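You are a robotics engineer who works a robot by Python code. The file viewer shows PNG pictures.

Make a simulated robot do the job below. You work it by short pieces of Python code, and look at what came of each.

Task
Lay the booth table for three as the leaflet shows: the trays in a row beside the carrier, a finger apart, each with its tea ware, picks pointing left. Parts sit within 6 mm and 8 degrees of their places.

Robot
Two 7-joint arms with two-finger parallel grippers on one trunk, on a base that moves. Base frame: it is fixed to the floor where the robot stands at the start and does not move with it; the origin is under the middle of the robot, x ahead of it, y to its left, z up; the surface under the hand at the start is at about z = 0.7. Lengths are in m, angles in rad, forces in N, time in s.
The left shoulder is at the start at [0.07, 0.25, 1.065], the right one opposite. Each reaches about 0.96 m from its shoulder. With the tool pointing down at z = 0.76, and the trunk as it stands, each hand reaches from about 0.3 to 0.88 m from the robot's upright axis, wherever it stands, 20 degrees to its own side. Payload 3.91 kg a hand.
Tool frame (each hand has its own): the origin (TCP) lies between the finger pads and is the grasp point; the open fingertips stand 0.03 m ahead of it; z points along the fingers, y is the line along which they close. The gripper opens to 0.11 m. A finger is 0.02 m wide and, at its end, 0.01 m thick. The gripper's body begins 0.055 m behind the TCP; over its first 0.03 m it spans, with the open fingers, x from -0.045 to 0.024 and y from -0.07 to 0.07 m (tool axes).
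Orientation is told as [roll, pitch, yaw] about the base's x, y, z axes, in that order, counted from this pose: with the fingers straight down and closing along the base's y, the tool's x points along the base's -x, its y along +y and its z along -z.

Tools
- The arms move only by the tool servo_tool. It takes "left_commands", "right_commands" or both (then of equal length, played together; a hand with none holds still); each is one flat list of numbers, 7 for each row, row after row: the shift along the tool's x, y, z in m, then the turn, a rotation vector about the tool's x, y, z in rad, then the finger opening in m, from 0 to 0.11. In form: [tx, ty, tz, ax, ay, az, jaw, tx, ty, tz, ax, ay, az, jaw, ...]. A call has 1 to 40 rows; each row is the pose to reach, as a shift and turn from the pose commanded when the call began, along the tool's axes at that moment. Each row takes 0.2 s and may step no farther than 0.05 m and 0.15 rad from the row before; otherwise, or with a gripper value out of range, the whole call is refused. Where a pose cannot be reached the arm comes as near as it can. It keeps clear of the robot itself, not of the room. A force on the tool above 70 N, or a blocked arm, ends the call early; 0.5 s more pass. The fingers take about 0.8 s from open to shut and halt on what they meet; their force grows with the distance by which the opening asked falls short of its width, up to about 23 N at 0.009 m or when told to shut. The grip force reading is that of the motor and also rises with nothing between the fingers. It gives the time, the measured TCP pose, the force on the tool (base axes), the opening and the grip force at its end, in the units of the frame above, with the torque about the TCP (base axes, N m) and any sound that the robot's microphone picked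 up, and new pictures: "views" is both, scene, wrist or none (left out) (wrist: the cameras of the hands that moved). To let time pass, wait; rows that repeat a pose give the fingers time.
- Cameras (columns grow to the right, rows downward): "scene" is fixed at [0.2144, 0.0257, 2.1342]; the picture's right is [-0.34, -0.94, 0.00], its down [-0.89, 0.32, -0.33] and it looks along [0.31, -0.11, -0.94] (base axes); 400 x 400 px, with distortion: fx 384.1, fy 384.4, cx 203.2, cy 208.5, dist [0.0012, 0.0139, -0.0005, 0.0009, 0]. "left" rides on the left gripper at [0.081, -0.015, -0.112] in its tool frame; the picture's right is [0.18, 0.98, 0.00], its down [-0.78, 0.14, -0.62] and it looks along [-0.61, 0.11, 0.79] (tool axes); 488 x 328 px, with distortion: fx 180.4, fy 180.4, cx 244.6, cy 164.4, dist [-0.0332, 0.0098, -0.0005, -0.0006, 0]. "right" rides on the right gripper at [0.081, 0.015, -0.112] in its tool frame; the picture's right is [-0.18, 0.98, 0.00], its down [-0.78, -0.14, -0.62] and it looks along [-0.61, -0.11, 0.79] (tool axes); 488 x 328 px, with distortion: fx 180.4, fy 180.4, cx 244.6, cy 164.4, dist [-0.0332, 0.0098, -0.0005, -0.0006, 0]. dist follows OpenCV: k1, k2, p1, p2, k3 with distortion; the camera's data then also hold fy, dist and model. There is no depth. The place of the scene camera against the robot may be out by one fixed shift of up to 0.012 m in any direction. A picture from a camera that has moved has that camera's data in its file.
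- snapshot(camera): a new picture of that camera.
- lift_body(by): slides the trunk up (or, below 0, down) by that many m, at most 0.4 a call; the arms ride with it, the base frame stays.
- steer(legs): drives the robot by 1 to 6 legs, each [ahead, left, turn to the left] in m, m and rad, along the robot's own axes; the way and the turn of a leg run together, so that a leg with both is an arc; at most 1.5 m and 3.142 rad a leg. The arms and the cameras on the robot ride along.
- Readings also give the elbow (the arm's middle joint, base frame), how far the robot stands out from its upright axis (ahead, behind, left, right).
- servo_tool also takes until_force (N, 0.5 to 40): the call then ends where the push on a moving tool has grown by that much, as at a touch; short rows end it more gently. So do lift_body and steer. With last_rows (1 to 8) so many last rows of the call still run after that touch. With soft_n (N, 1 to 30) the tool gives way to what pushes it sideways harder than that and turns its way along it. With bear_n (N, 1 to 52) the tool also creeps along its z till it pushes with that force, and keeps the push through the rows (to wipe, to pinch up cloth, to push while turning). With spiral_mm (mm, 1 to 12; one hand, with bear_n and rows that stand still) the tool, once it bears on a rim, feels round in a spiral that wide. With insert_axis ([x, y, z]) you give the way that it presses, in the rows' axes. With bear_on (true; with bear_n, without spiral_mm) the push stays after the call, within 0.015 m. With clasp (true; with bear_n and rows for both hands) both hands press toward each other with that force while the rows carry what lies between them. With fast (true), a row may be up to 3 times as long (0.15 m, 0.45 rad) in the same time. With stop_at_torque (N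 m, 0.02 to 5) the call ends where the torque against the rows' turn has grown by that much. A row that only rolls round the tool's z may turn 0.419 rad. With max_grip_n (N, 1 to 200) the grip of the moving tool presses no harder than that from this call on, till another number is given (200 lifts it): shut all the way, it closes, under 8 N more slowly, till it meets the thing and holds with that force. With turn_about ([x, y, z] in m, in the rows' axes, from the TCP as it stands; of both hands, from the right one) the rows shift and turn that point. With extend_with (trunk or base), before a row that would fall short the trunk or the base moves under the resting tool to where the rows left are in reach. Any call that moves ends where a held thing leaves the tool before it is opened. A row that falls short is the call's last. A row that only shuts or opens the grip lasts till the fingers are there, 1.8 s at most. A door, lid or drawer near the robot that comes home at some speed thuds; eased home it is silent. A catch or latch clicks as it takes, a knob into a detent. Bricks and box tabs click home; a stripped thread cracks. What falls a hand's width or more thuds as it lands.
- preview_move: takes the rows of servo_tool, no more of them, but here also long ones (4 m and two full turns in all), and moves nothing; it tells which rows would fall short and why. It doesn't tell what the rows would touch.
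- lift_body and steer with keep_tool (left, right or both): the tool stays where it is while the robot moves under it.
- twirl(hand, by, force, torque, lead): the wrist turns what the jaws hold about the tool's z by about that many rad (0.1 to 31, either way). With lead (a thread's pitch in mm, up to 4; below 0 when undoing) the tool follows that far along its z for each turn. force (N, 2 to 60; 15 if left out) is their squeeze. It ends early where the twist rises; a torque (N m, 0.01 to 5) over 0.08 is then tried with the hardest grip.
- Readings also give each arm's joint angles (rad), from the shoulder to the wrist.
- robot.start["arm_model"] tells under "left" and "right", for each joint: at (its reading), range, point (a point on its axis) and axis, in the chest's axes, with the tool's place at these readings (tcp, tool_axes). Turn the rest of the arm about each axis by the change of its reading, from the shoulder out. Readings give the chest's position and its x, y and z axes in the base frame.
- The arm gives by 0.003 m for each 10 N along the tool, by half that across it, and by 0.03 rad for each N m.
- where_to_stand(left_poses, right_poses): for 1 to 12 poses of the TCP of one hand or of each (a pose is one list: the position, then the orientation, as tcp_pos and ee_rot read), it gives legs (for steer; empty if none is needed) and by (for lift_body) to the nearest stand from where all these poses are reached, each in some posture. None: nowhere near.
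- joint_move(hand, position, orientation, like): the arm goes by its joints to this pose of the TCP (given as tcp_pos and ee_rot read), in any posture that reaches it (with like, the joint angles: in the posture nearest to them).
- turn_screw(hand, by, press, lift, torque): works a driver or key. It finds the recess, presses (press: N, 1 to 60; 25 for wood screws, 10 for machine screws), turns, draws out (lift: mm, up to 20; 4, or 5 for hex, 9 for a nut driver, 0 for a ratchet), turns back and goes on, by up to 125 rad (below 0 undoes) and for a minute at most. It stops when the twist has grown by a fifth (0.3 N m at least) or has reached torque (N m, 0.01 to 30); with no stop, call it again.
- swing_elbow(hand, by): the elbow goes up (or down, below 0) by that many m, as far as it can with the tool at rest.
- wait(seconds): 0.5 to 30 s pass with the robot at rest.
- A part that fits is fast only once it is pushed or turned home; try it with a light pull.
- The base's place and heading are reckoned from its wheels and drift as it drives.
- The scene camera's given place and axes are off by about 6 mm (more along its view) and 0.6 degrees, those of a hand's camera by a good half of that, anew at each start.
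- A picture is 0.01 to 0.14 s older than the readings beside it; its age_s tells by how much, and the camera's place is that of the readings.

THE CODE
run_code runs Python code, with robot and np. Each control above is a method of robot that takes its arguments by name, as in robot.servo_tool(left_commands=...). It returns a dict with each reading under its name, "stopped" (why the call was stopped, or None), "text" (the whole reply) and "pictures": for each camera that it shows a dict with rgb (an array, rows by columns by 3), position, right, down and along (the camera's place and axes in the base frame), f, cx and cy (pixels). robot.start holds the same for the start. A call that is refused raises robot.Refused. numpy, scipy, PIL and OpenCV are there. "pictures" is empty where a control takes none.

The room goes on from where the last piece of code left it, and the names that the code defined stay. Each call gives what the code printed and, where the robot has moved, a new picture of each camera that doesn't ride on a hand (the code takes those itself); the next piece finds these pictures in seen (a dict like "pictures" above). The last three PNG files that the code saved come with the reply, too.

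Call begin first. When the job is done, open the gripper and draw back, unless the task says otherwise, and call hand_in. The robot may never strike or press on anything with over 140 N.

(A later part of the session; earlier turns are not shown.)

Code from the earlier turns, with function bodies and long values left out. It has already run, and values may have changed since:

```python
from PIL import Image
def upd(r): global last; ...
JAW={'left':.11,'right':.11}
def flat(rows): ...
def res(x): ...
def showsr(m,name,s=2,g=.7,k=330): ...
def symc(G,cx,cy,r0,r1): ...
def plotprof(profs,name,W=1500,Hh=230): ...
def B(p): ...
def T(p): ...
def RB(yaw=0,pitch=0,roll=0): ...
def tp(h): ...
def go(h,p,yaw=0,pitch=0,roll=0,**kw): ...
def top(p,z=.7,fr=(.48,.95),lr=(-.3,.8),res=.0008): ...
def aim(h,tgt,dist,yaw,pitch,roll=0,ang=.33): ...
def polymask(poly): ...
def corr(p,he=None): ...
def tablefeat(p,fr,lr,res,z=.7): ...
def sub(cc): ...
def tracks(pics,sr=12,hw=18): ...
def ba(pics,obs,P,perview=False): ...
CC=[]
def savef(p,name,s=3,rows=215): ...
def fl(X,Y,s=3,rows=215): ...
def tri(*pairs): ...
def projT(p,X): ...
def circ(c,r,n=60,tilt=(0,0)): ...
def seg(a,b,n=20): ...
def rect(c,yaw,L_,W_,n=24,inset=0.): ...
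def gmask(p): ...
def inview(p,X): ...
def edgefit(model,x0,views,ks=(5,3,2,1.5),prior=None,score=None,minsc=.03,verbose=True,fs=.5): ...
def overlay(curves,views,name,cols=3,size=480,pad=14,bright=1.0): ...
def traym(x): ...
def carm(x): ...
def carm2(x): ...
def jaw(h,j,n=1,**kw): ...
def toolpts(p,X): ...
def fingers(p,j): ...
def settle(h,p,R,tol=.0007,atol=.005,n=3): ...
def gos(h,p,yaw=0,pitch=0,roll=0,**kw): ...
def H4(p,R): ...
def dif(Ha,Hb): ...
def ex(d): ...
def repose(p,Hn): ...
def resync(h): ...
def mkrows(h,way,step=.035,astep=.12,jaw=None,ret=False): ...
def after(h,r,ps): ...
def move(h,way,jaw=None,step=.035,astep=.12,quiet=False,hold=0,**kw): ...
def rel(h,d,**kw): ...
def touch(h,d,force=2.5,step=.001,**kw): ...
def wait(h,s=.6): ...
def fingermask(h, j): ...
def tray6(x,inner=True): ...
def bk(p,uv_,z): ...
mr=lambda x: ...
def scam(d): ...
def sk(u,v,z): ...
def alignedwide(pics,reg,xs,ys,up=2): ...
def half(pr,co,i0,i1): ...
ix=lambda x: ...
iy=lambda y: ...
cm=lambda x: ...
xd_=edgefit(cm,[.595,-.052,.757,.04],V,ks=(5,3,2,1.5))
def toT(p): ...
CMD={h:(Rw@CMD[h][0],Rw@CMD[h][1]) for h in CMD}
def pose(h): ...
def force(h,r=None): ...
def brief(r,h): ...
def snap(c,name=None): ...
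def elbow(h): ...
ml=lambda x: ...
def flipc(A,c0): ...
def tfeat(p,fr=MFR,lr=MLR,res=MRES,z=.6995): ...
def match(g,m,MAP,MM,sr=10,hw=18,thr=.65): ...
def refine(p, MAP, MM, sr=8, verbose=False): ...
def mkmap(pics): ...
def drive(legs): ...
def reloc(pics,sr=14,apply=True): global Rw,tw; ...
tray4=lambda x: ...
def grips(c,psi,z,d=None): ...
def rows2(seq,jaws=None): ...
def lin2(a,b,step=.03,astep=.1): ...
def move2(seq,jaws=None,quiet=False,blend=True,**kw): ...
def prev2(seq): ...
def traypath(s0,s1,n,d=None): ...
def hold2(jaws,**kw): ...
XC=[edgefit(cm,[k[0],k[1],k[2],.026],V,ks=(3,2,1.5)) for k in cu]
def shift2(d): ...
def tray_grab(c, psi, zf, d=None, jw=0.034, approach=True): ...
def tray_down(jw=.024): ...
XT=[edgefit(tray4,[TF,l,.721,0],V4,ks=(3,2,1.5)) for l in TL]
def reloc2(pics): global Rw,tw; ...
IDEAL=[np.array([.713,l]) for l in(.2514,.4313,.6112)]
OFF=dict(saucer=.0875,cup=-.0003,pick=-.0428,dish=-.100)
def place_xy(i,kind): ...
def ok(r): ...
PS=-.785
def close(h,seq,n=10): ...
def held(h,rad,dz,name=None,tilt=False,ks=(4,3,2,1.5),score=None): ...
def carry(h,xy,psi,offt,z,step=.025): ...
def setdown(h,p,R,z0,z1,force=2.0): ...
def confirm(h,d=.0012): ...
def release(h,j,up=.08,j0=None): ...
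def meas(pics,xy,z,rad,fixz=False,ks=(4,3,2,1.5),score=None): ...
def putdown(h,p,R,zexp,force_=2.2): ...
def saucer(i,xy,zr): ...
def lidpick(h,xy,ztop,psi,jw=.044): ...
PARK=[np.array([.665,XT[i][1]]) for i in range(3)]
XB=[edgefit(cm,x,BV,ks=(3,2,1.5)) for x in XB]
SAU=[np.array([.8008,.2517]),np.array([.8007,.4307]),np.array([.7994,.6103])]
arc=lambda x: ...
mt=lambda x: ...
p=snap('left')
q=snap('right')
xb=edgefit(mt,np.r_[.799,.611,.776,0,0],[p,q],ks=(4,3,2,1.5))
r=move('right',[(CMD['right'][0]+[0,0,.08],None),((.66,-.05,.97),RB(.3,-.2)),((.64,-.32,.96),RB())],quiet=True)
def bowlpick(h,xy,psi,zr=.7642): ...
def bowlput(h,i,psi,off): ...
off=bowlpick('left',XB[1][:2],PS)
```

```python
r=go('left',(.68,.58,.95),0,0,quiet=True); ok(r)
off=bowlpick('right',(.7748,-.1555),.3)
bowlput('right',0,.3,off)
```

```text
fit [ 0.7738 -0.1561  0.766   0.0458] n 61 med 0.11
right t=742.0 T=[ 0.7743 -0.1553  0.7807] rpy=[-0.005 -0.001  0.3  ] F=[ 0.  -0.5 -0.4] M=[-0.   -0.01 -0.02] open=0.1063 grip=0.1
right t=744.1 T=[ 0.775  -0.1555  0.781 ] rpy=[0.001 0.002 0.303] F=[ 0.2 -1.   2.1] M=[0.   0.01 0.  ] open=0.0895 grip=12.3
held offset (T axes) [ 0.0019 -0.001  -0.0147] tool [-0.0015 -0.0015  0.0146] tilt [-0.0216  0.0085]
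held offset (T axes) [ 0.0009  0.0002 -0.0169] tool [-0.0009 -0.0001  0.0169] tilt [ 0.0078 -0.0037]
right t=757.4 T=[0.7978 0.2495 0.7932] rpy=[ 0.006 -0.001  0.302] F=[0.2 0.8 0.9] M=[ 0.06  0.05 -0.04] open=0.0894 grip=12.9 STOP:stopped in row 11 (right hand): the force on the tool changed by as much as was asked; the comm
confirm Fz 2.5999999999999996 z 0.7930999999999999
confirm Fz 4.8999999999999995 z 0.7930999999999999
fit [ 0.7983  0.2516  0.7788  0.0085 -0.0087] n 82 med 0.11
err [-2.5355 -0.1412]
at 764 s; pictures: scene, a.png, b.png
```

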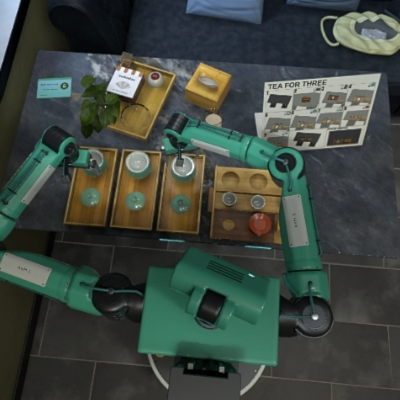

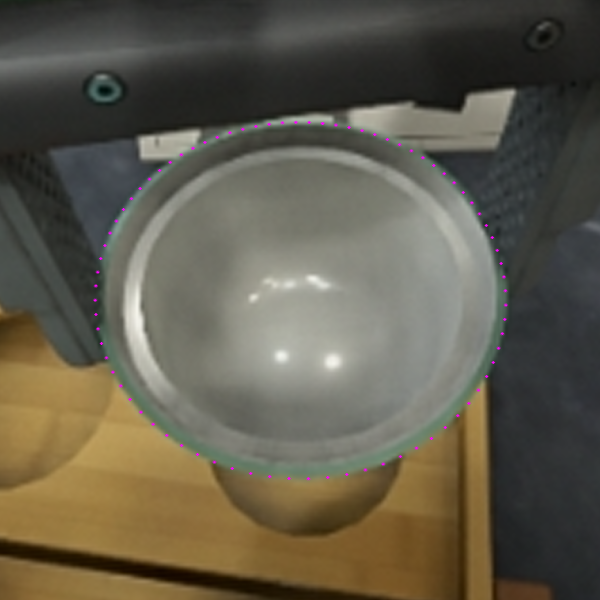

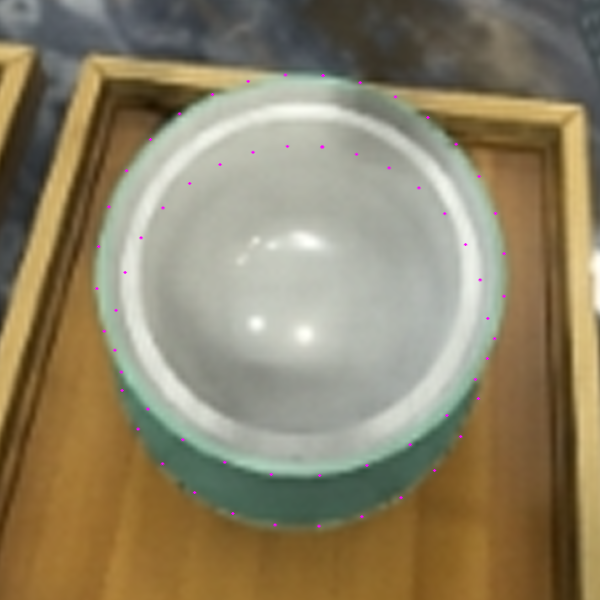

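```python
def refineT(p,verbose=False):
    H0=H4(p['tcp'],p['Rt']); cs=sum([tray4(t) for t in XT],[]); Hi=np.linalg.inv(H0)
    def model(d):
        D=H0@np.linalg.inv(ex(d))@Hi; return [k@D[:3,:3].T+D[:3,3] for k in cs]
    d=edgefit(model,np.zeros(6),[p],ks=(2,1.5),prior=lambda d:d/np.r_[[.0006]*3,[.0015]*3]*.6,verbose=False)
    if verbose: print((d*1000).round(1))
    return repose(p,H0@ex(d))
def survey(extra=()):
    out=[]; JAW['left']=JAW['right']=.11
    for a in [((.76,.26,.74),.31,0,-.1,0),((.76,.28,.74),.33,.9,-.4,0),((.72,.27,.74),.33,.3,.2,0)]:
        r=move('right',[(CMD['right'][0]+[0,0,.02],None),aim('right',*a)],hold=1,quiet=True); ok(r); out.append(snap('right'))
    r=go('right',(.64,-.25,.97),0,0,quiet=True)
    for a in [((.76,.60,.74),.31,0,-.1,0),((.76,.56,.74),.33,-.9,-.4,0),((.76,.44,.74),.31,0,-.1,0),((.76,.38,.74),.33,-.9,-.4,0),((.72,.44,.74),.34,0,.2,0)]:
        r=move('left',[aim('left',*a)],hold=1,quiet=True); ok(r); out.append(snap('left'))
    return [refineT(p) for p in out]
V5=survey()
def report(name,i,x,kind):
    t=XT[i]; rel_=t[:2]+OFF[kind]*np.array([np.cos(t[3]),np.sin(t[3])]); ab=IDEAL[i]+[OFF[kind],0]
    print(name,i,x.round(4),'vs tray mm',((x[:2]-rel_)*1000).round(1),'vs plan mm',((x[:2]-ab)*1000).round(1))
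XBW=[];XS=[]
for i in range(3):
    xb=edgefit(mt,np.r_[SAU[i],.7775,0,0],V5,ks=(3,2,1.5),verbose=False); report('bowl',i,xb,'saucer'); XBW.append(xb)
    x=edgefit(lambda x:[circ(x,.0498,80)],np.r_[SAU[i],.7253],V5,ks=(2,1.5),verbose=False); report('saucer',i,x,'saucer'); XS.append(x)
overlay([circ(x[:3],.0453,30,x[3:5]) for x in XBW]+[circ(x,.0498,30) for x in XS],[V5[1],V5[4],V5[5],V5[0]],'a.png',cols=2,size=760,pad=3)
```

```text
bowl 0 [ 0.7996  0.2514  0.7757  0.0127 -0.0144] vs tray mm [-0.7 -0.1] vs plan mm [-0.9 -0. ]
saucer 0 [0.8006 0.2523 0.7241] vs tray mm [0.3 0.8] vs plan mm [0.1 0.9]
bowl 1 [ 0.8012  0.4293  0.7761  0.0182 -0.0055] vs tray mm [ 1.  -0.4] vs plan mm [ 0.7 -2. ]
saucer 1 [0.8004 0.4297 0.724 ] vs tray mm [0.2 0.1] vs plan mm [-0.1 -1.6]
bowl 2 [0.7973 0.6073 0.7758 0.0164 0.007 ] vs tray mm [-1.7 -3.2] vs plan mm [-3.2 -3.9]
saucer 2 [0.7971 0.6101 0.7242] vs tray mm [-1.9 -0.5] vs plan mm [-3.4 -1.1]
at 783 s; pictures: scene, a.png
```

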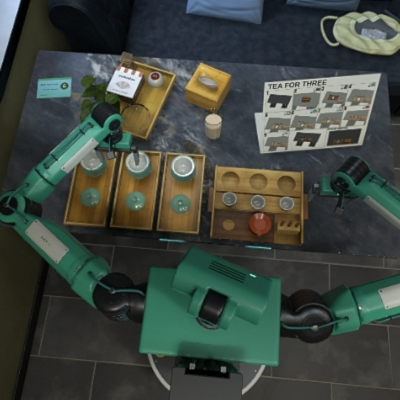

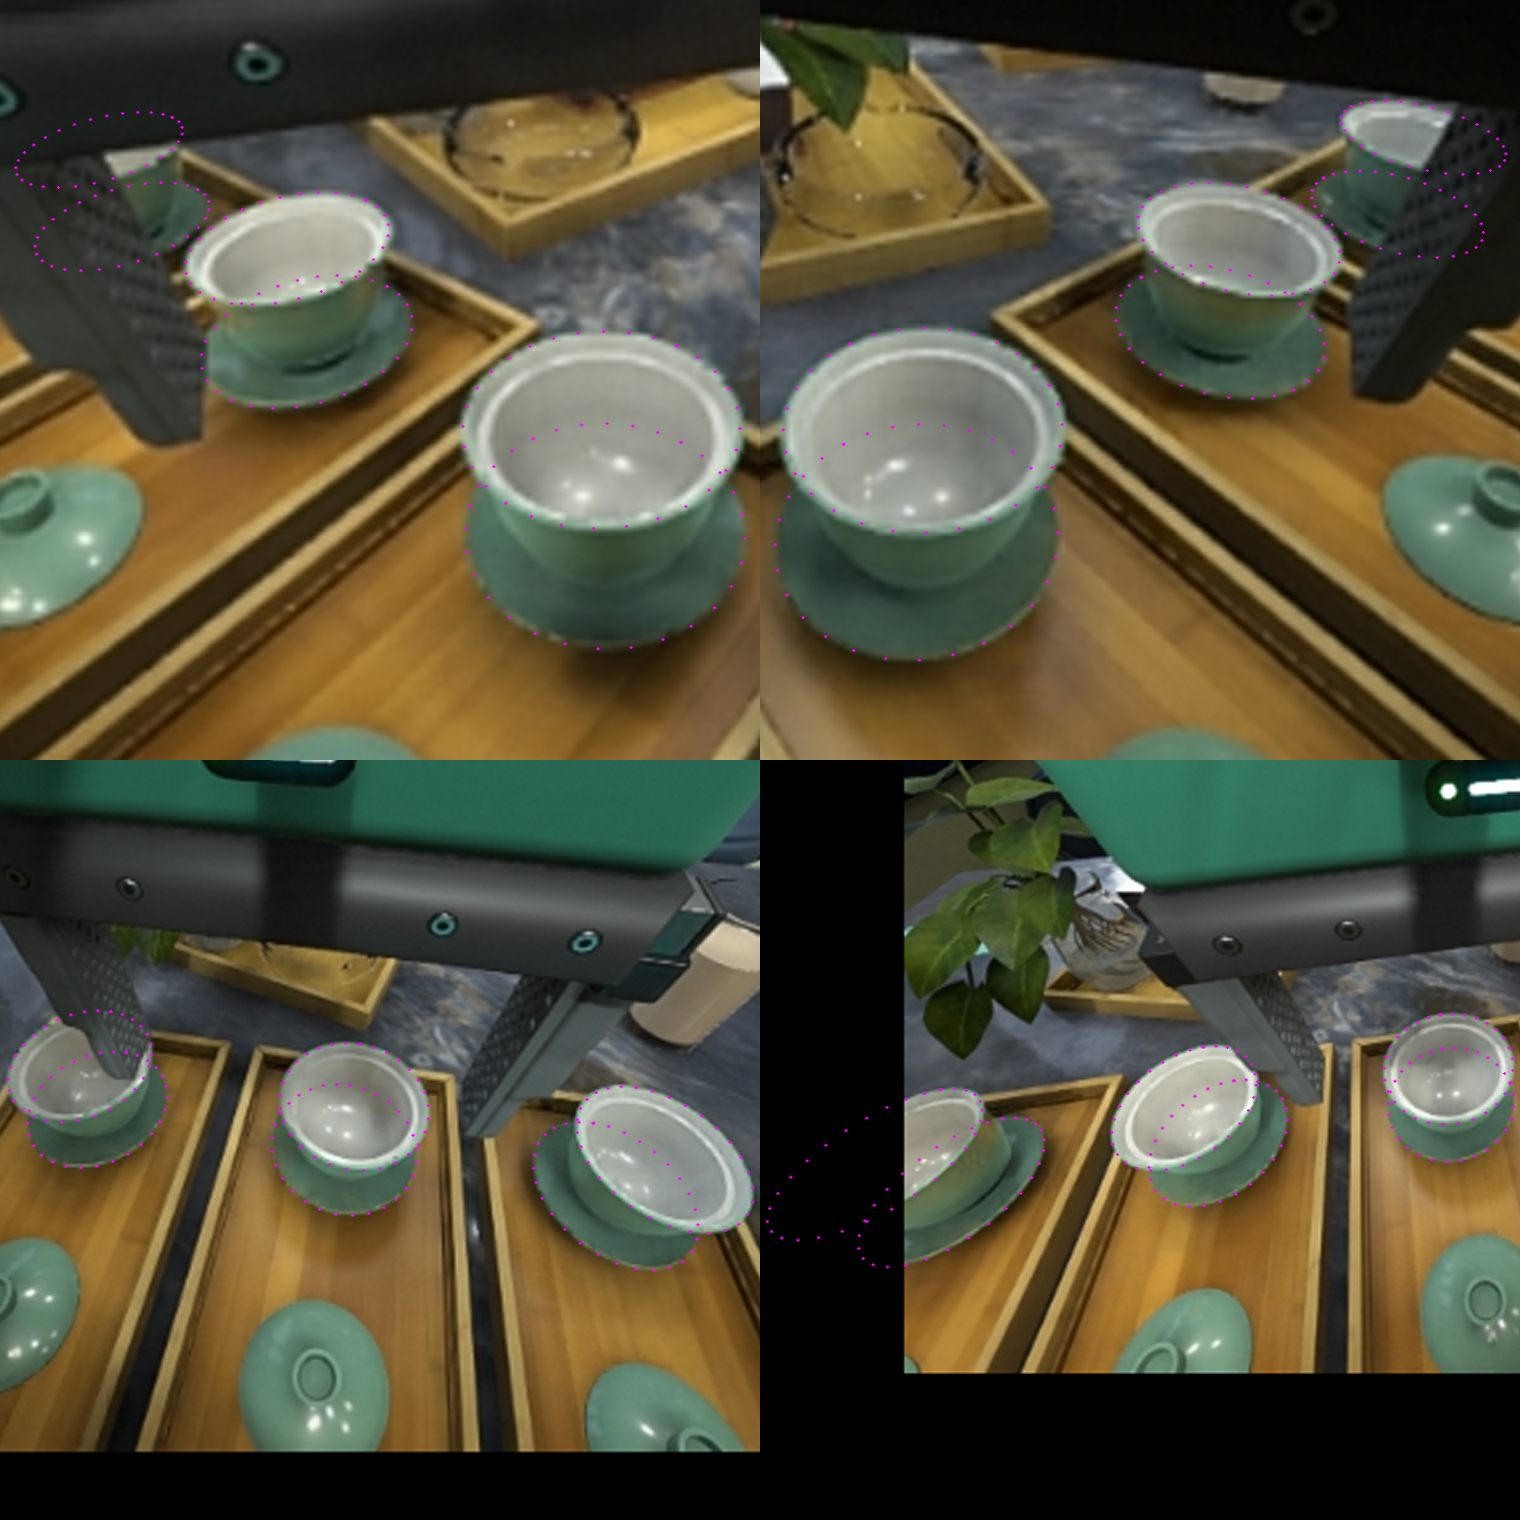

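```python
h='left';psi=-.3
r=go(h,(.7973,.6073,.87),psi,jaw=.106,quiet=True); ok(r)
r=go(h,(.7973,.6073,.82),psi,step=.02,quiet=True); ok(r)
r=go(h,(.7973,.6073,.7955),psi,step=.0015,until_force=3); ok(r)
r=close(h,[.101,.097,.093,.089,.084,.078,.078,.078],14)
r=rel(h,(0,0,.004),step=.001,quiet=True)
p0=pose(h)[0]; r=move(h,[(np.r_[.7971,.6101,CMD[h][0][2]],None)],step=.001,hold=1)
r=touch(h,(0,0,-.008),force=2.6,step=.0006); confirm(h); confirm(h,.001); rel(h,(0,0,.001),quiet=True)
release(h,.11,.05)
p=refineT(snap(h))
xb=edgefit(mt,np.r_[.797,.610,.7765,0,0],[p],ks=(4,3,2,1.5),prior=lambda x:np.r_[(x[2]-.7765)*1e3,x[3:]*10])
overlay([circ(xb[:3],.0453,30,xb[3:5]),circ(XS[2],.0498,30)],[p],'a.png',cols=1,size=600)
```

```text
left t=789.9 T=[0.7986 0.6072 0.7961] rpy=[ 0.002  0.    -0.299] F=[-0.3  0.5 -0.2] M=[-0.01 -0.02  0.02] open=0.1057 grip=0.1
left t=792.1 T=[0.7985 0.6073 0.7957] rpy=[ 0.     0.003 -0.299] F=[ 0.4 -0.4 -0.1] M=[-0.01 -0.    0.  ] open=0.0884 grip=12.4
left t=794.2 T=[0.7981 0.61   0.7988] rpy=[ 0.002  0.003 -0.299] F=[ 0.3  0.6 -1.3] M=[-0.01  0.02  0.02] open=0.0884 grip=12.3
left t=796.6 T=[0.7972 0.6098 0.796 ] rpy=[-0.     0.003 -0.301] F=[0.6 0.4 0.3] M=[-0.02  0.    0.02] open=0.0884 grip=12.9 STOP:stopped in row 10 (left hand): the force on the tool changed by as much as was asked; the comma
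confirm Fz 1.6999999999999997 z 0.7958999999999999
confirm Fz 3.6999999999999997 z 0.7958999999999999
fit [ 0.7958  0.6108  0.7786 -0.0088 -0.0081] n 82 med 0.11
at 803 s; pictures: scene, a.png
```

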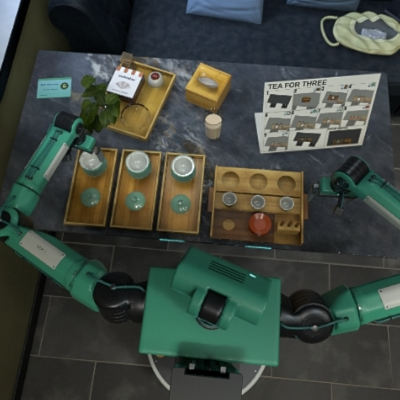

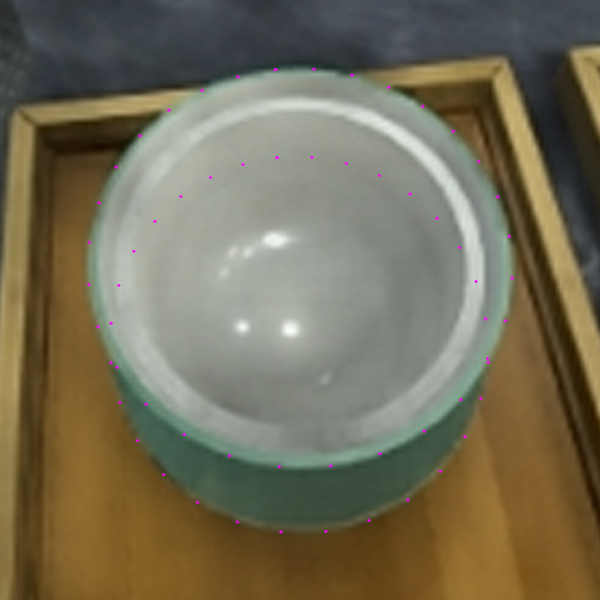

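```python
r=go(h,(.797,.6103,.815),psi,jaw=.11,step=.015,quiet=True); ok(r)
r=go(h,(.797,.6103,.7485),psi,step=.002,until_force=3); ok(r)
r=close(h,[.107,.104,.101,.098,.094,.088,.088,.088],12)
pa_=pose(h)[0]
r=rel(h,(.0033,.0004,0),step=.0005,hold=2); print('moved',(pose(h)[0]-pa_)*1000)
r=upd(robot.servo_tool(left_commands=flat([[0,0,0,0,0,0,v] for v in(.096,.1,.105,.11,.11)]))); JAW[h]=.11
r=rel(h,(0,0,.07),step=.004,quiet=True); r=rel(h,(0,0,.06),quiet=True)
V6=[]
for a in [((.76,.60,.74),.31,0,-.1,0),((.76,.56,.74),.33,-.9,-.4,0),((.76,.46,.74),.31,0,-.1,0),((.76,.60,.74),.31,.7,-.4,0)]:
    r=move('left',[aim('left',*a)],hold=1,quiet=True); ok(r); V6.append(refineT(snap('left')))
i=2
XBW[i]=edgefit(mt,np.r_[SAU[i],.7765,0,0],V6,ks=(3,2,1.5),verbose=False); report('bowl',i,XBW[i],'saucer')
XS[i]=edgefit(lambda x:[circ(x,.0498,80)],np.r_[SAU[i],.7245],V6,ks=(2,1.5),verbose=False); report('saucer',i,XS[i],'saucer')
XL=[edgefit(lambda x:[circ(x,.0115,40)],np.r_[PARK[i],.7325],V5+V6,ks=(2,1.5)) for i in range(3)]
XL2=[edgefit(cm,np.r_[PARK[i],.707,.039],V5+V6,ks=(3,2,1.5)) for i in range(3)]
```

```text
left t=810.7 T=[0.7963 0.6106 0.7479] rpy=[-0.004  0.002 -0.3  ] F=[-0.6  0.1 -0.1] M=[0.   0.   0.02] open=0.1095 grip=0.0
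left t=813.1 T=[0.7977 0.6104 0.7494] rpy=[-0.002 -0.002 -0.298] F=[0.4 0.1 0.9] M=[-0.   -0.02 -0.01] open=0.0977 grip=12.0
left t=815.0 T=[0.8011 0.6101 0.7501] rpy=[-0.002  0.    -0.298] F=[-0.7 -0.4  0.5] M=[ 0.01  0.06 -0.02] open=0.0977 grip=11.7
moved [ 3.3444 -0.3391  0.7   ]
bowl 2 [ 0.8006  0.6104  0.7761  0.0173 -0.0026] vs tray mm [ 1.6 -0.2] vs plan mm [ 0.1 -0.8]
saucer 2 [0.8015 0.6099 0.7241] vs tray mm [ 2.4 -0.6] vs plan mm [ 1.  -1.3]
fit [0.6638 0.251  0.7322] n 255 med 0.52
fit [0.6647 0.4307 0.7311] n 334 med 0.6
fit [0.6645 0.6102 0.7306] n 378 med 0.66
fit [0.6656 0.2515 0.708  0.0399] n 399 med 0.23
fit [0.6644 0.4303 0.7079 0.04  ] n 502 med 0.24
fit [0.6653 0.6098 0.7077 0.0398] n 512 med 0.23
at 829 s; pictures: scene
```

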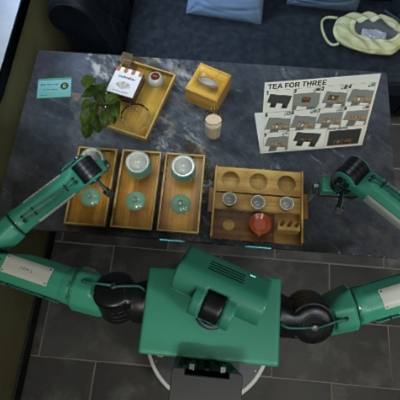

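```python
def lid_on(i,h='left',psi=-.3):
    xy=XL2[i][:2]
    pb=lidpick(h,xy,.7325,psi)
    r=move(h,[(np.r_[CMD[h][0][:2],.85],None)],step=.015,quiet=True)
    off=held(h,.0398,.0478,'a.png',tilt=False)
    o=np.array([np.clip(off[0],-.002,.002),0,off[2]])
    p,R=carry(h,XBW[i][:2],psi,o,.85,step=.02)
    putdown(h,p,R,.8195,2.2); release(h,.044,.07)
    p=snap(h); overlay([circ(XBW[i][:3],.0453,30),circ(np.r_[XBW[i][:2],.7965],.0115,16)],[p],'b.png',cols=1,size=600)
lid_on(2)
```

```text
left t=835.7 T=[0.6653 0.6107 0.7564] rpy=[ 0.001  0.001 -0.302] F=[-0.2  0.6  0.3] M=[-0.    0.03 -0.01] open=0.0437 grip=0.1
left t=838.1 T=[0.666  0.6093 0.7564] rpy=[-0.001 -0.001 -0.302] F=[-0.7 -0.6  0.1] M=[ 0.   -0.03  0.  ] open=0.0225 grip=8.6
left t=841.2 T=[0.6659 0.6094 0.8156] rpy=[-0.001  0.001 -0.302] F=[ 0.9 -0.5 -0.5] M=[-0.05  0.01 -0.03] open=0.0225 grip=8.0
held offset (T axes) [-0.0001  0.001  -0.0492] tool [0.0004 0.0009 0.0492] tilt [-0.0002  0.0001]
left t=847.6 T=[0.8017 0.6097 0.8196] rpy=[-0.001  0.001 -0.302] F=[-0.5  0.9  0.7] M=[-0.    0.03  0.03] open=0.0225 grip=8.5 STOP:stopped in row 12 (left hand): the force on the tool changed by as much as was asked; the comma
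confirm Fz 1.9999999999999998 z 0.8196999999999999
at 853 s; pictures: scene, a.png, b.png
```

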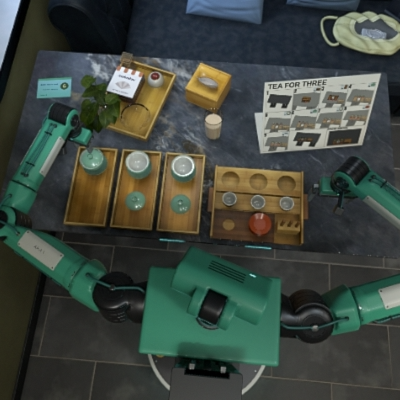

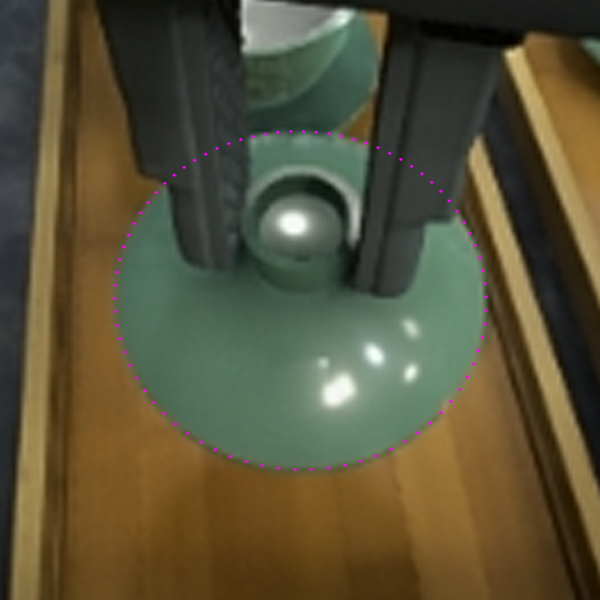

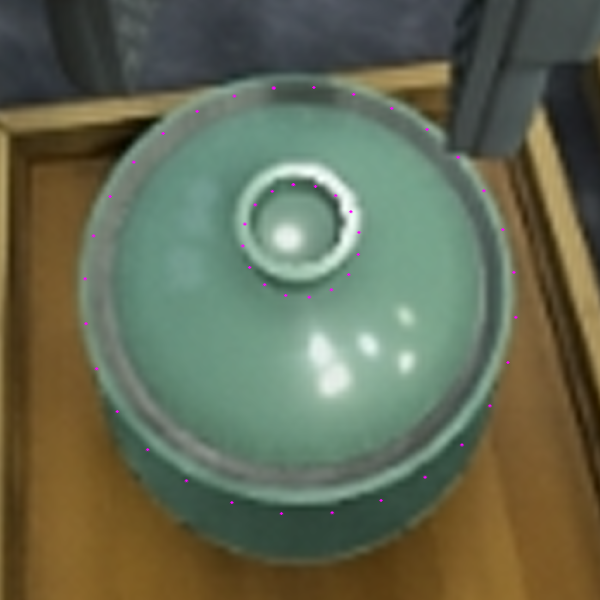

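```python
lid_on(1); Image.open('b.png').save('c.png')
lid_on(0)
```

```text
left t=858.9 T=[0.6653 0.4299 0.7553] rpy=[ 0.001  0.    -0.302] F=[-0.2  0.7 -0.8] M=[ 0.    0.   -0.02] open=0.0443 grip=0.0
left t=861.4 T=[0.6642 0.4299 0.7565] rpy=[ 0.002  0.002 -0.297] F=[0.1 0.5 0.4] M=[ 0.   -0.01  0.01] open=0.0222 grip=8.3
left t=864.2 T=[0.6645 0.4298 0.8161] rpy=[ 0.002  0.002 -0.297] F=[ 0.3  0.6 -0.8] M=[ 0.01  0.02 -0.02] open=0.0222 grip=8.1
held offset (T axes) [-0.0009 -0.0006 -0.0476] tool [ 0.0005 -0.001   0.0476] tilt [ 0.0001 -0.0001]
left t=871.1 T=[0.8037 0.4288 0.8201] rpy=[ 0.004  0.002 -0.297] F=[ 0.7 -1.  -0.3] M=[ 0.03 -0.01 -0.02] open=0.0222 grip=8.6 STOP:stopped in row 14 (left hand): the force on the tool changed by as much as was asked; the comma
confirm Fz 2.0999999999999996 z 0.8197999999999999
left t=881.7 T=[0.6657 0.2522 0.756 ] rpy=[ 0.003 -0.001 -0.304] F=[-0.   0.3  0. ] M=[-0.03  0.03 -0.03] open=0.0443 grip=0.0
left t=884.5 T=[0.666  0.2521 0.7556] rpy=[-0.001 -0.003 -0.303] F=[ 0.3 -0.4  0.7] M=[ 0.03 -0.02 -0.03] open=0.0223 grip=8.3
left t=887.6 T=[0.6653 0.2517 0.8165] rpy=[ 0.    -0.004 -0.307] F=[ 0.4 -0.2 -0.4] M=[-0.02  0.01 -0.01] open=0.0223 grip=8.7
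held offset (T axes) [-0.0008 -0.0001 -0.0482] tool [ 0.0008 -0.0002  0.0482] tilt [ 0.0001 -0.    ]
left t=894.5 T=[0.7997 0.2514 0.819 ] rpy=[ 0.     0.    -0.297] F=[ 0.8 -0.2  0.1] M=[-0.01  0.   -0.05] open=0.0223 grip=8.2 STOP:stopped in row 13 (left hand): the force on the tool changed by as much as was asked; the comma
confirm Fz 2.8999999999999995 z 0.8188999999999999
at 899 s; pictures: scene, c.png, a.png, b.png
```

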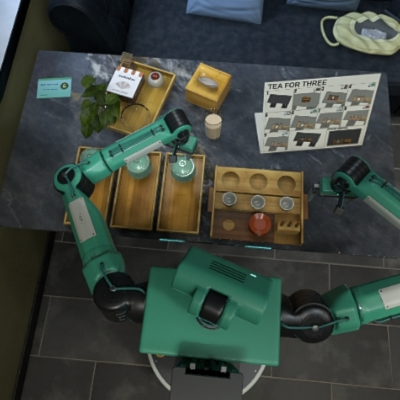

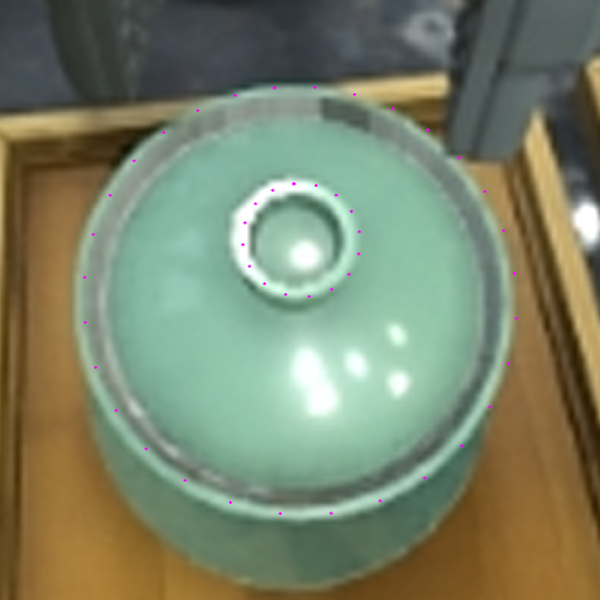

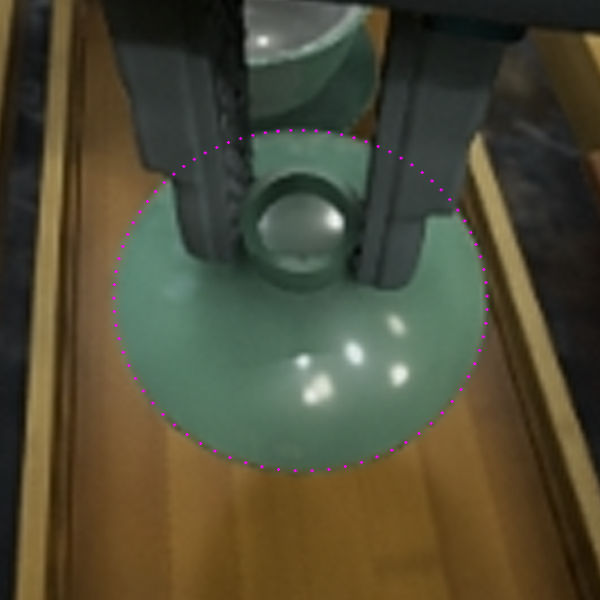

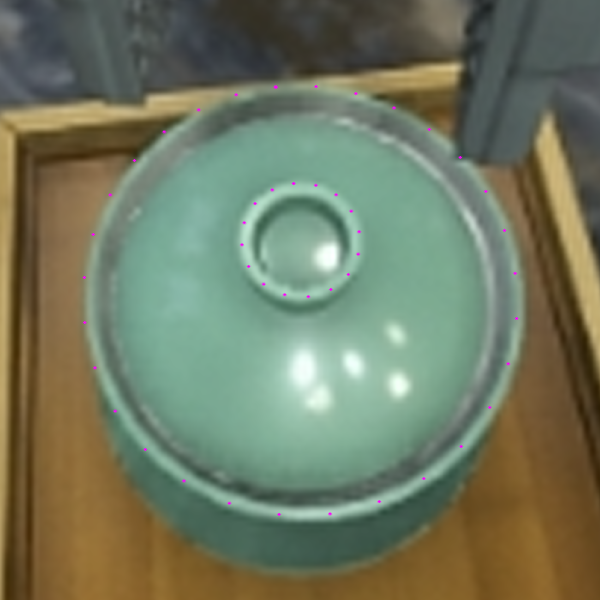

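```python
PK=[tri((CC[4],fl(*a)),(CC[5],fl(*b))) for a,b in(((640,262),(437,390)),((668,279),(423,437)),((700,297),(411,493)))]; print(PK)
def cup(h,k,i,psi):
    xy=XC[k][:2]; zr=.7413
    r=go(h,(xy[0],xy[1],.88),psi,jaw=.072,quiet=True); ok(r)
    r=go(h,(xy[0],xy[1],zr+.05),psi,step=.02,quiet=True,hold=1); ok(r)
    x=meas([snap(h)],xy,zr,.0275,ks=(3,2,1.5)); assert np.linalg.norm(x[:2]-xy)<.004; xy=(np.array(xy)+x[:2])/2
    r=go(h,(xy[0],xy[1],zr+.0205),psi,step=.0015,until_force=3); ok(r)
    r=close(h,[.066,.061,.057,.053,.048,.042,.042,.042],11); assert .049<r[h+'_opening']<.057
    r=rel(h,(0,0,.020),step=.002,quiet=True); r=move(h,[(np.r_[CMD[h][0][:2],.85],None)],step=.015,quiet=True)
    off=held(h,.0273,.0205,'a.png',tilt=True)
    o=np.array([np.clip(off[0]*.7,-.002,.002),0,off[2]])
    p,R=carry(h,place_xy(i,'cup'),psi,o,.85,step=.025)
    putdown(h,p,R,.7413+.0205,2.2); release(h,.072,.10)
    p=refineT(snap(h)); x=meas([p],place_xy(i,'cup'),.7413,.0275,fixz=True); report('cup',i,x,'cup')
    overlay([circ(x[:3],x[3],30)],[p],'b.png',cols=1,size=500,pad=40)
cup('left',0,2,-.2)
```

```text
[array([ 0.5968, -0.1348,  0.8103]), array([ 0.5964, -0.1627,  0.8108]), array([ 0.5972, -0.1886,  0.8106])]
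fit [0.691  0.0629 0.7402 0.0275] n 62 med 0.13
left t=907.0 T=[0.6901 0.062  0.7632] rpy=[-0.002 -0.001 -0.2  ] F=[-0.2 -0.2 -0.4] M=[0.05 0.02 0.03] open=0.0725 grip=0.1
left t=909.2 T=[0.6902 0.0617 0.7631] rpy=[-0.004  0.002 -0.199] F=[ 0.5 -1.   2.8] M=[-0.   -0.02  0.01] open=0.0517 grip=10.7
held offset (T axes) [ 0.0073  0.0003 -0.0345] tool [-0.0072  0.002   0.0344] tilt [0.0732 0.0426]
left t=922.8 T=[0.7109 0.6129 0.7635] rpy=[-0.001 -0.003 -0.198] F=[-0.5 -0.   1. ] M=[0.03 0.03 0.03] open=0.0517 grip=11.9 STOP:stopped in row 13 (left hand): the force on the tool changed by as much as was asked; the comma
confirm Fz 1.8999999999999997 z 0.7633999999999999
fit [0.7088 0.6121 0.7413 0.0275] n 62 med 0.14
cup 2 [0.7088 0.6121 0.7413 0.0275] vs tray mm [-2.4  1.8] vs plan mm [-3.9  0.9]
at 928 s; pictures: scene, a.png, b.png
```

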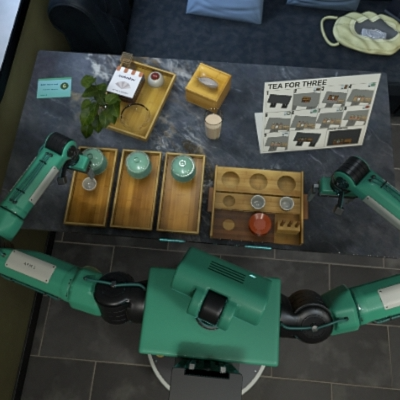

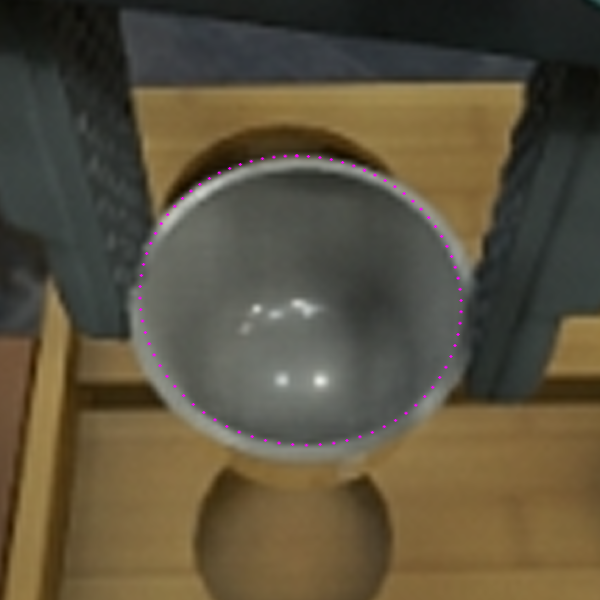

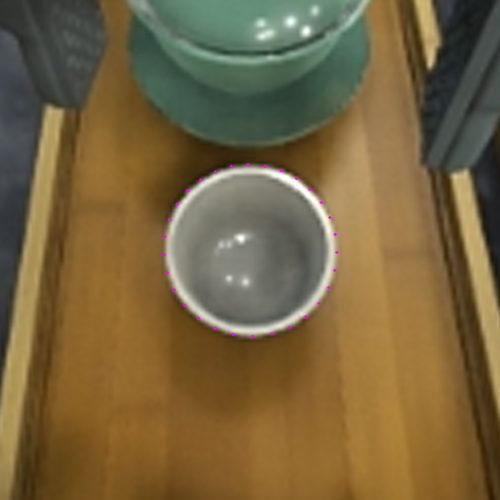

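```python
def nudge(h,xy,tgt,zg,psi,jw,seq,n=11,up=.10):
    r=go(h,(xy[0],xy[1],zg+.04),psi,jaw=jw,step=.02,quiet=True); ok(r)
    r=go(h,(xy[0],xy[1],zg),psi,step=.002,until_force=3,quiet=True); ok(r)
    r=close(h,seq,n); p0,R=pose(h); offx=(np.r_[xy,p0[2]]-p0)@R[:,0]
    r=rel(h,(0,0,.003),step=.001,quiet=True)
    want=np.r_[tgt,0]-R[:,0]*offx
    r=move(h,[(np.r_[want[:2],CMD[h][0][2]],None)],step=.001,hold=1,quiet=True)
    e=want[:2]-pose(h)[0][:2]
    if np.linalg.norm(e)>.001: r=rel(h,(e[0]*.7,e[1]*.7,0),step=.001,hold=1,quiet=True)
    r=touch(h,(0,0,-.008),force=2.2,step=.0006); confirm(h); rel(h,(0,0,.0008),quiet=True)
    release(h,jw,up)
CSEQ=[.066,.061,.057,.053,.048,.042,.042,.042]
nudge('left',np.array([.7093,.6122]),place_xy(2,'cup'),.762,-.2,.072,CSEQ)
p=refineT(snap('left')); x=meas([p],place_xy(2,'cup'),.7413,.0275,fixz=True,ks=(2,1.5)); report('cup',2,x,'cup')
def cup(h,k,i,psi):
    xy=XC[k][:2]; zr=.7413
    r=go(h,(xy[0],xy[1],.88),psi,jaw=.072,quiet=True); ok(r)
    r=go(h,(xy[0],xy[1],zr+.05),psi,step=.02,quiet=True,hold=1); ok(r)
    x=meas([snap(h)],xy,zr,.0275,ks=(3,2,1.5),fixz=True); assert np.linalg.norm(x[:2]-xy)<.004; xy=(np.array(xy)+x[:2])/2
    r=go(h,(xy[0],xy[1],zr+.0205),psi,step=.0015,until_force=3); ok(r)
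    r=close(h,CSEQ,11); assert .049<r[h+'_opening']<.057
    p0,R=pose(h); o=np.array([(np.r_[xy,p0[2]]-p0)@R[:,0],0,p0[2]-zr]); print(o)
    r=rel(h,(0,0,.020),step=.002,quiet=True); r=move(h,[(np.r_[CMD[h][0][:2],.85],None)],step=.015,quiet=True)
    p,R=carry(h,place_xy(i,'cup'),psi,o,.85,step=.025)
    putdown(h,p,R,.7413+o[2],2.2); release(h,.072,.10)
    p=refineT(snap(h)); x=meas([p],place_xy(i,'cup'),.7413,.0275,fixz=True,ks=(3,2,1.5)); report('cup',i,x,'cup')
    overlay([circ(x[:3],x[3],30)],[p],'b%d.png'%i,cols=1,size=500,pad=40)
cup('left',1,1,-.4)
r=go('left',(.64,.58,.95),0,0,quiet=True); ok(r)
cup('right',2,0,.2)
```

```text
left t=936.1 T=[0.7105 0.6117 0.7614] rpy=[-0.004  0.001 -0.198] F=[ 1.2 -0.2  0. ] M=[ 0.   -0.01 -0.01] open=0.0515 grip=11.2
left t=941.1 T=[0.7133 0.6103 0.7609] rpy=[-0.004  0.001 -0.198] F=[-0.5 -0.3  0.1] M=[ 0.01 -0.02 -0.01] open=0.0514 grip=11.1 STOP:stopped in row 9 (left hand): the force on the tool changed by as much as was asked; the comman
confirm Fz 2.3999999999999995 z 0.7608999999999999
fit [0.71   0.6102 0.7413 0.0275] n 62 med 0.16
cup 2 [0.71   0.6102 0.7413 0.0275] vs tray mm [-1.2 -0.1] vs plan mm [-2.7 -1. ]
fit [ 0.6858 -0.0465  0.7413  0.0275] n 62 med 0.42
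left t=956.8 T=[ 0.6861 -0.0469  0.7622] rpy=[ 0.004  0.002 -0.405] F=[-0.   0.8  0.1] M=[ 0.01 -0.02 -0.02] open=0.0724 grip=0.0
left t=959.2 T=[ 0.6849 -0.0457  0.762 ] rpy=[ 0.003  0.    -0.397] F=[ 0.4 -0.6 -0.1] M=[-0.03 -0.   -0.01] open=0.0518 grip=11.2
[-0.0018  0.      0.0207]
left t=972.6 T=[0.7104 0.4304 0.7623] rpy=[ 0.001 -0.    -0.399] F=[ 0.5  0.3 -0.4] M=[ 0.05  0.03 -0.01] open=0.0518 grip=11.1 STOP:stopped in row 12 (left hand): the force on the tool changed by as much as was asked; the comma
confirm Fz 1.6999999999999997 z 0.7621999999999999
fit [0.7116 0.4306 0.7413 0.0275] n 62 med 0.12
cup 1 [0.7116 0.4306 0.7413 0.0275] vs tray mm [-0.8  0.8] vs plan mm [-1.1 -0.7]
fit [ 0.6907 -0.1566  0.7413  0.0275] n 60 med 0.26
right t=986.6 T=[ 0.6899 -0.155   0.7615] rpy=[-0.001 -0.004  0.196] F=[-1.  -1.1 -0.1] M=[-0.01 -0.   -0.04] open=0.0722 grip=0.2
right t=988.8 T=[ 0.6897 -0.1555  0.7615] rpy=[-0.006 -0.005  0.197] F=[-0.1  0.7  0.6] M=[ 0.05 -0.01  0.01] open=0.0518 grip=9.3
[-0.0005  0.      0.0202]
right t=1001.5 T=[0.7114 0.2509 0.7619] rpy=[ 0.003 -0.002  0.206] F=[1.  0.5 1. ] M=[-0.04 -0.04  0.02] open=0.0518 grip=9.0 STOP:stopped in row 13 (right hand): the force on the tool changed by as much as was asked; the comm
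confirm Fz 3.1999999999999997 z 0.7618999999999999
fit [0.712  0.2519 0.7413 0.0275] n 62 med 0.13
cup 0 [0.712  0.2519 0.7413 0.0275] vs tray mm [-0.5  0.7] vs plan mm [-0.7  0.5]
at 1007 s; pictures: scene, b1.png, b0.png
```

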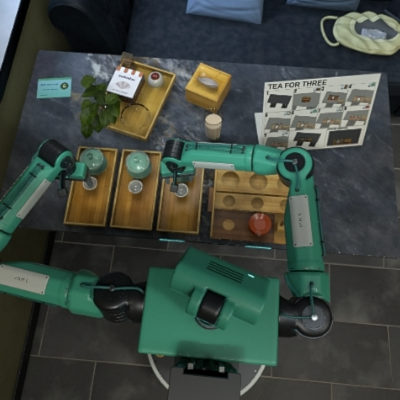

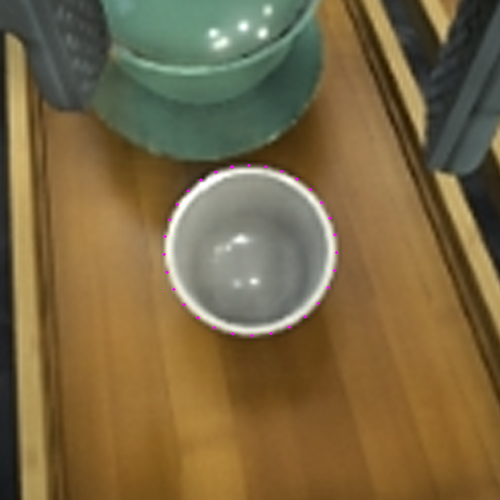

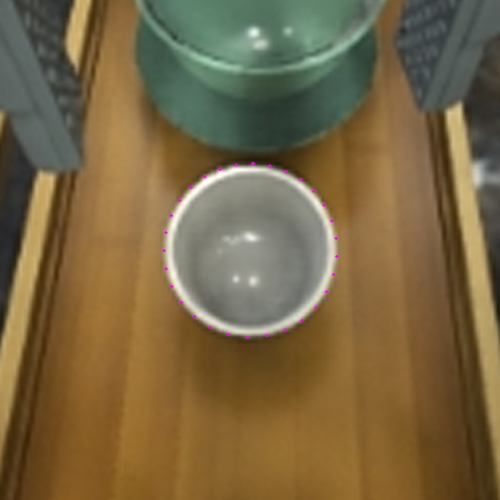

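```python
DV=[]
r=go('right',(.66,.10,.92),.3,0,jaw=.11,quiet=True)
for a in [((.60,-.058,.745),.24,.785,0,0),((.597,-.16,.80),.20,0,0.,0),((.597,-.16,.80),.19,1.57,-.5,0)]:
    r=move('right',[aim('right',*a,ang=.25)],hold=1); DV.append(snap('right'))
r=go('right',(.64,-.36,.96),.3,0,quiet=True)
for a in [((.60,-.058,.745),.23,-1.1,0,0),((.60,-.08,.76),.22,-1.3,-.85,0)]:
    p,R=aim('left',*a,ang=.2); r=move('left',[((p[0],.2,.93),None),(p+[0,0,.03],R),(p,R)] if a[3]==0 else [(p+[0,0,.03],R),(p,R)],hold=1); DV.append(snap('left'))
r=rel('left',(0,0,.05),quiet=True)
xd_=edgefit(cm,xd_,DV,ks=(3,2,1.5))
overlay([circ(xd_[:3]-[0,0,d],xd_[3],24) for d in(0,.011,.022)],[DV[-1],DV[1]],'a.png',cols=2,size=760,pad=25)
savef(DV[1],'b.png'); savef(DV[-1],'c.png')
```

```text
right t=1009.5 T=[ 0.6262 -0.0514  0.8642] rpy=[ 0.003 -0.001  0.783] F=[-0.8  0.2  0.3] M=[-0.01  0.    0.04] open=0.1102 grip=0.2
right t=1011.5 T=[ 0.6297 -0.1747  0.8814] rpy=[0.002 0.002 0.003] F=[0.7 0.3 0. ] M=[ 0.01  0.03 -0.02] open=0.1102 grip=0.1
right t=1014.8 T=[ 0.6115 -0.1637  0.8801] rpy=[-0.005 -0.499  1.571] F=[-1.  -0.2 -0.1] M=[ 0.    0.01 -0.02] open=0.1102 grip=0.1
left t=1023.2 T=[ 0.6275 -0.0828  0.8568] rpy=[-0.001  0.002 -1.103] F=[-0.1 -0.   0.4] M=[-0.03  0.03 -0.02] open=0.0716 grip=0.1
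left t=1025.4 T=[ 0.5985 -0.0234  0.8543] rpy=[-0.001 -0.844 -1.298] F=[ 0.5 -0.1 -0.6] M=[-0.   -0.02 -0.01] open=0.0716 grip=0.1
fit [ 0.5995 -0.0569  0.7469  0.0415] n 294 med 0.36
at 1026 s; pictures: scene, a.png, b.png, c.png
```

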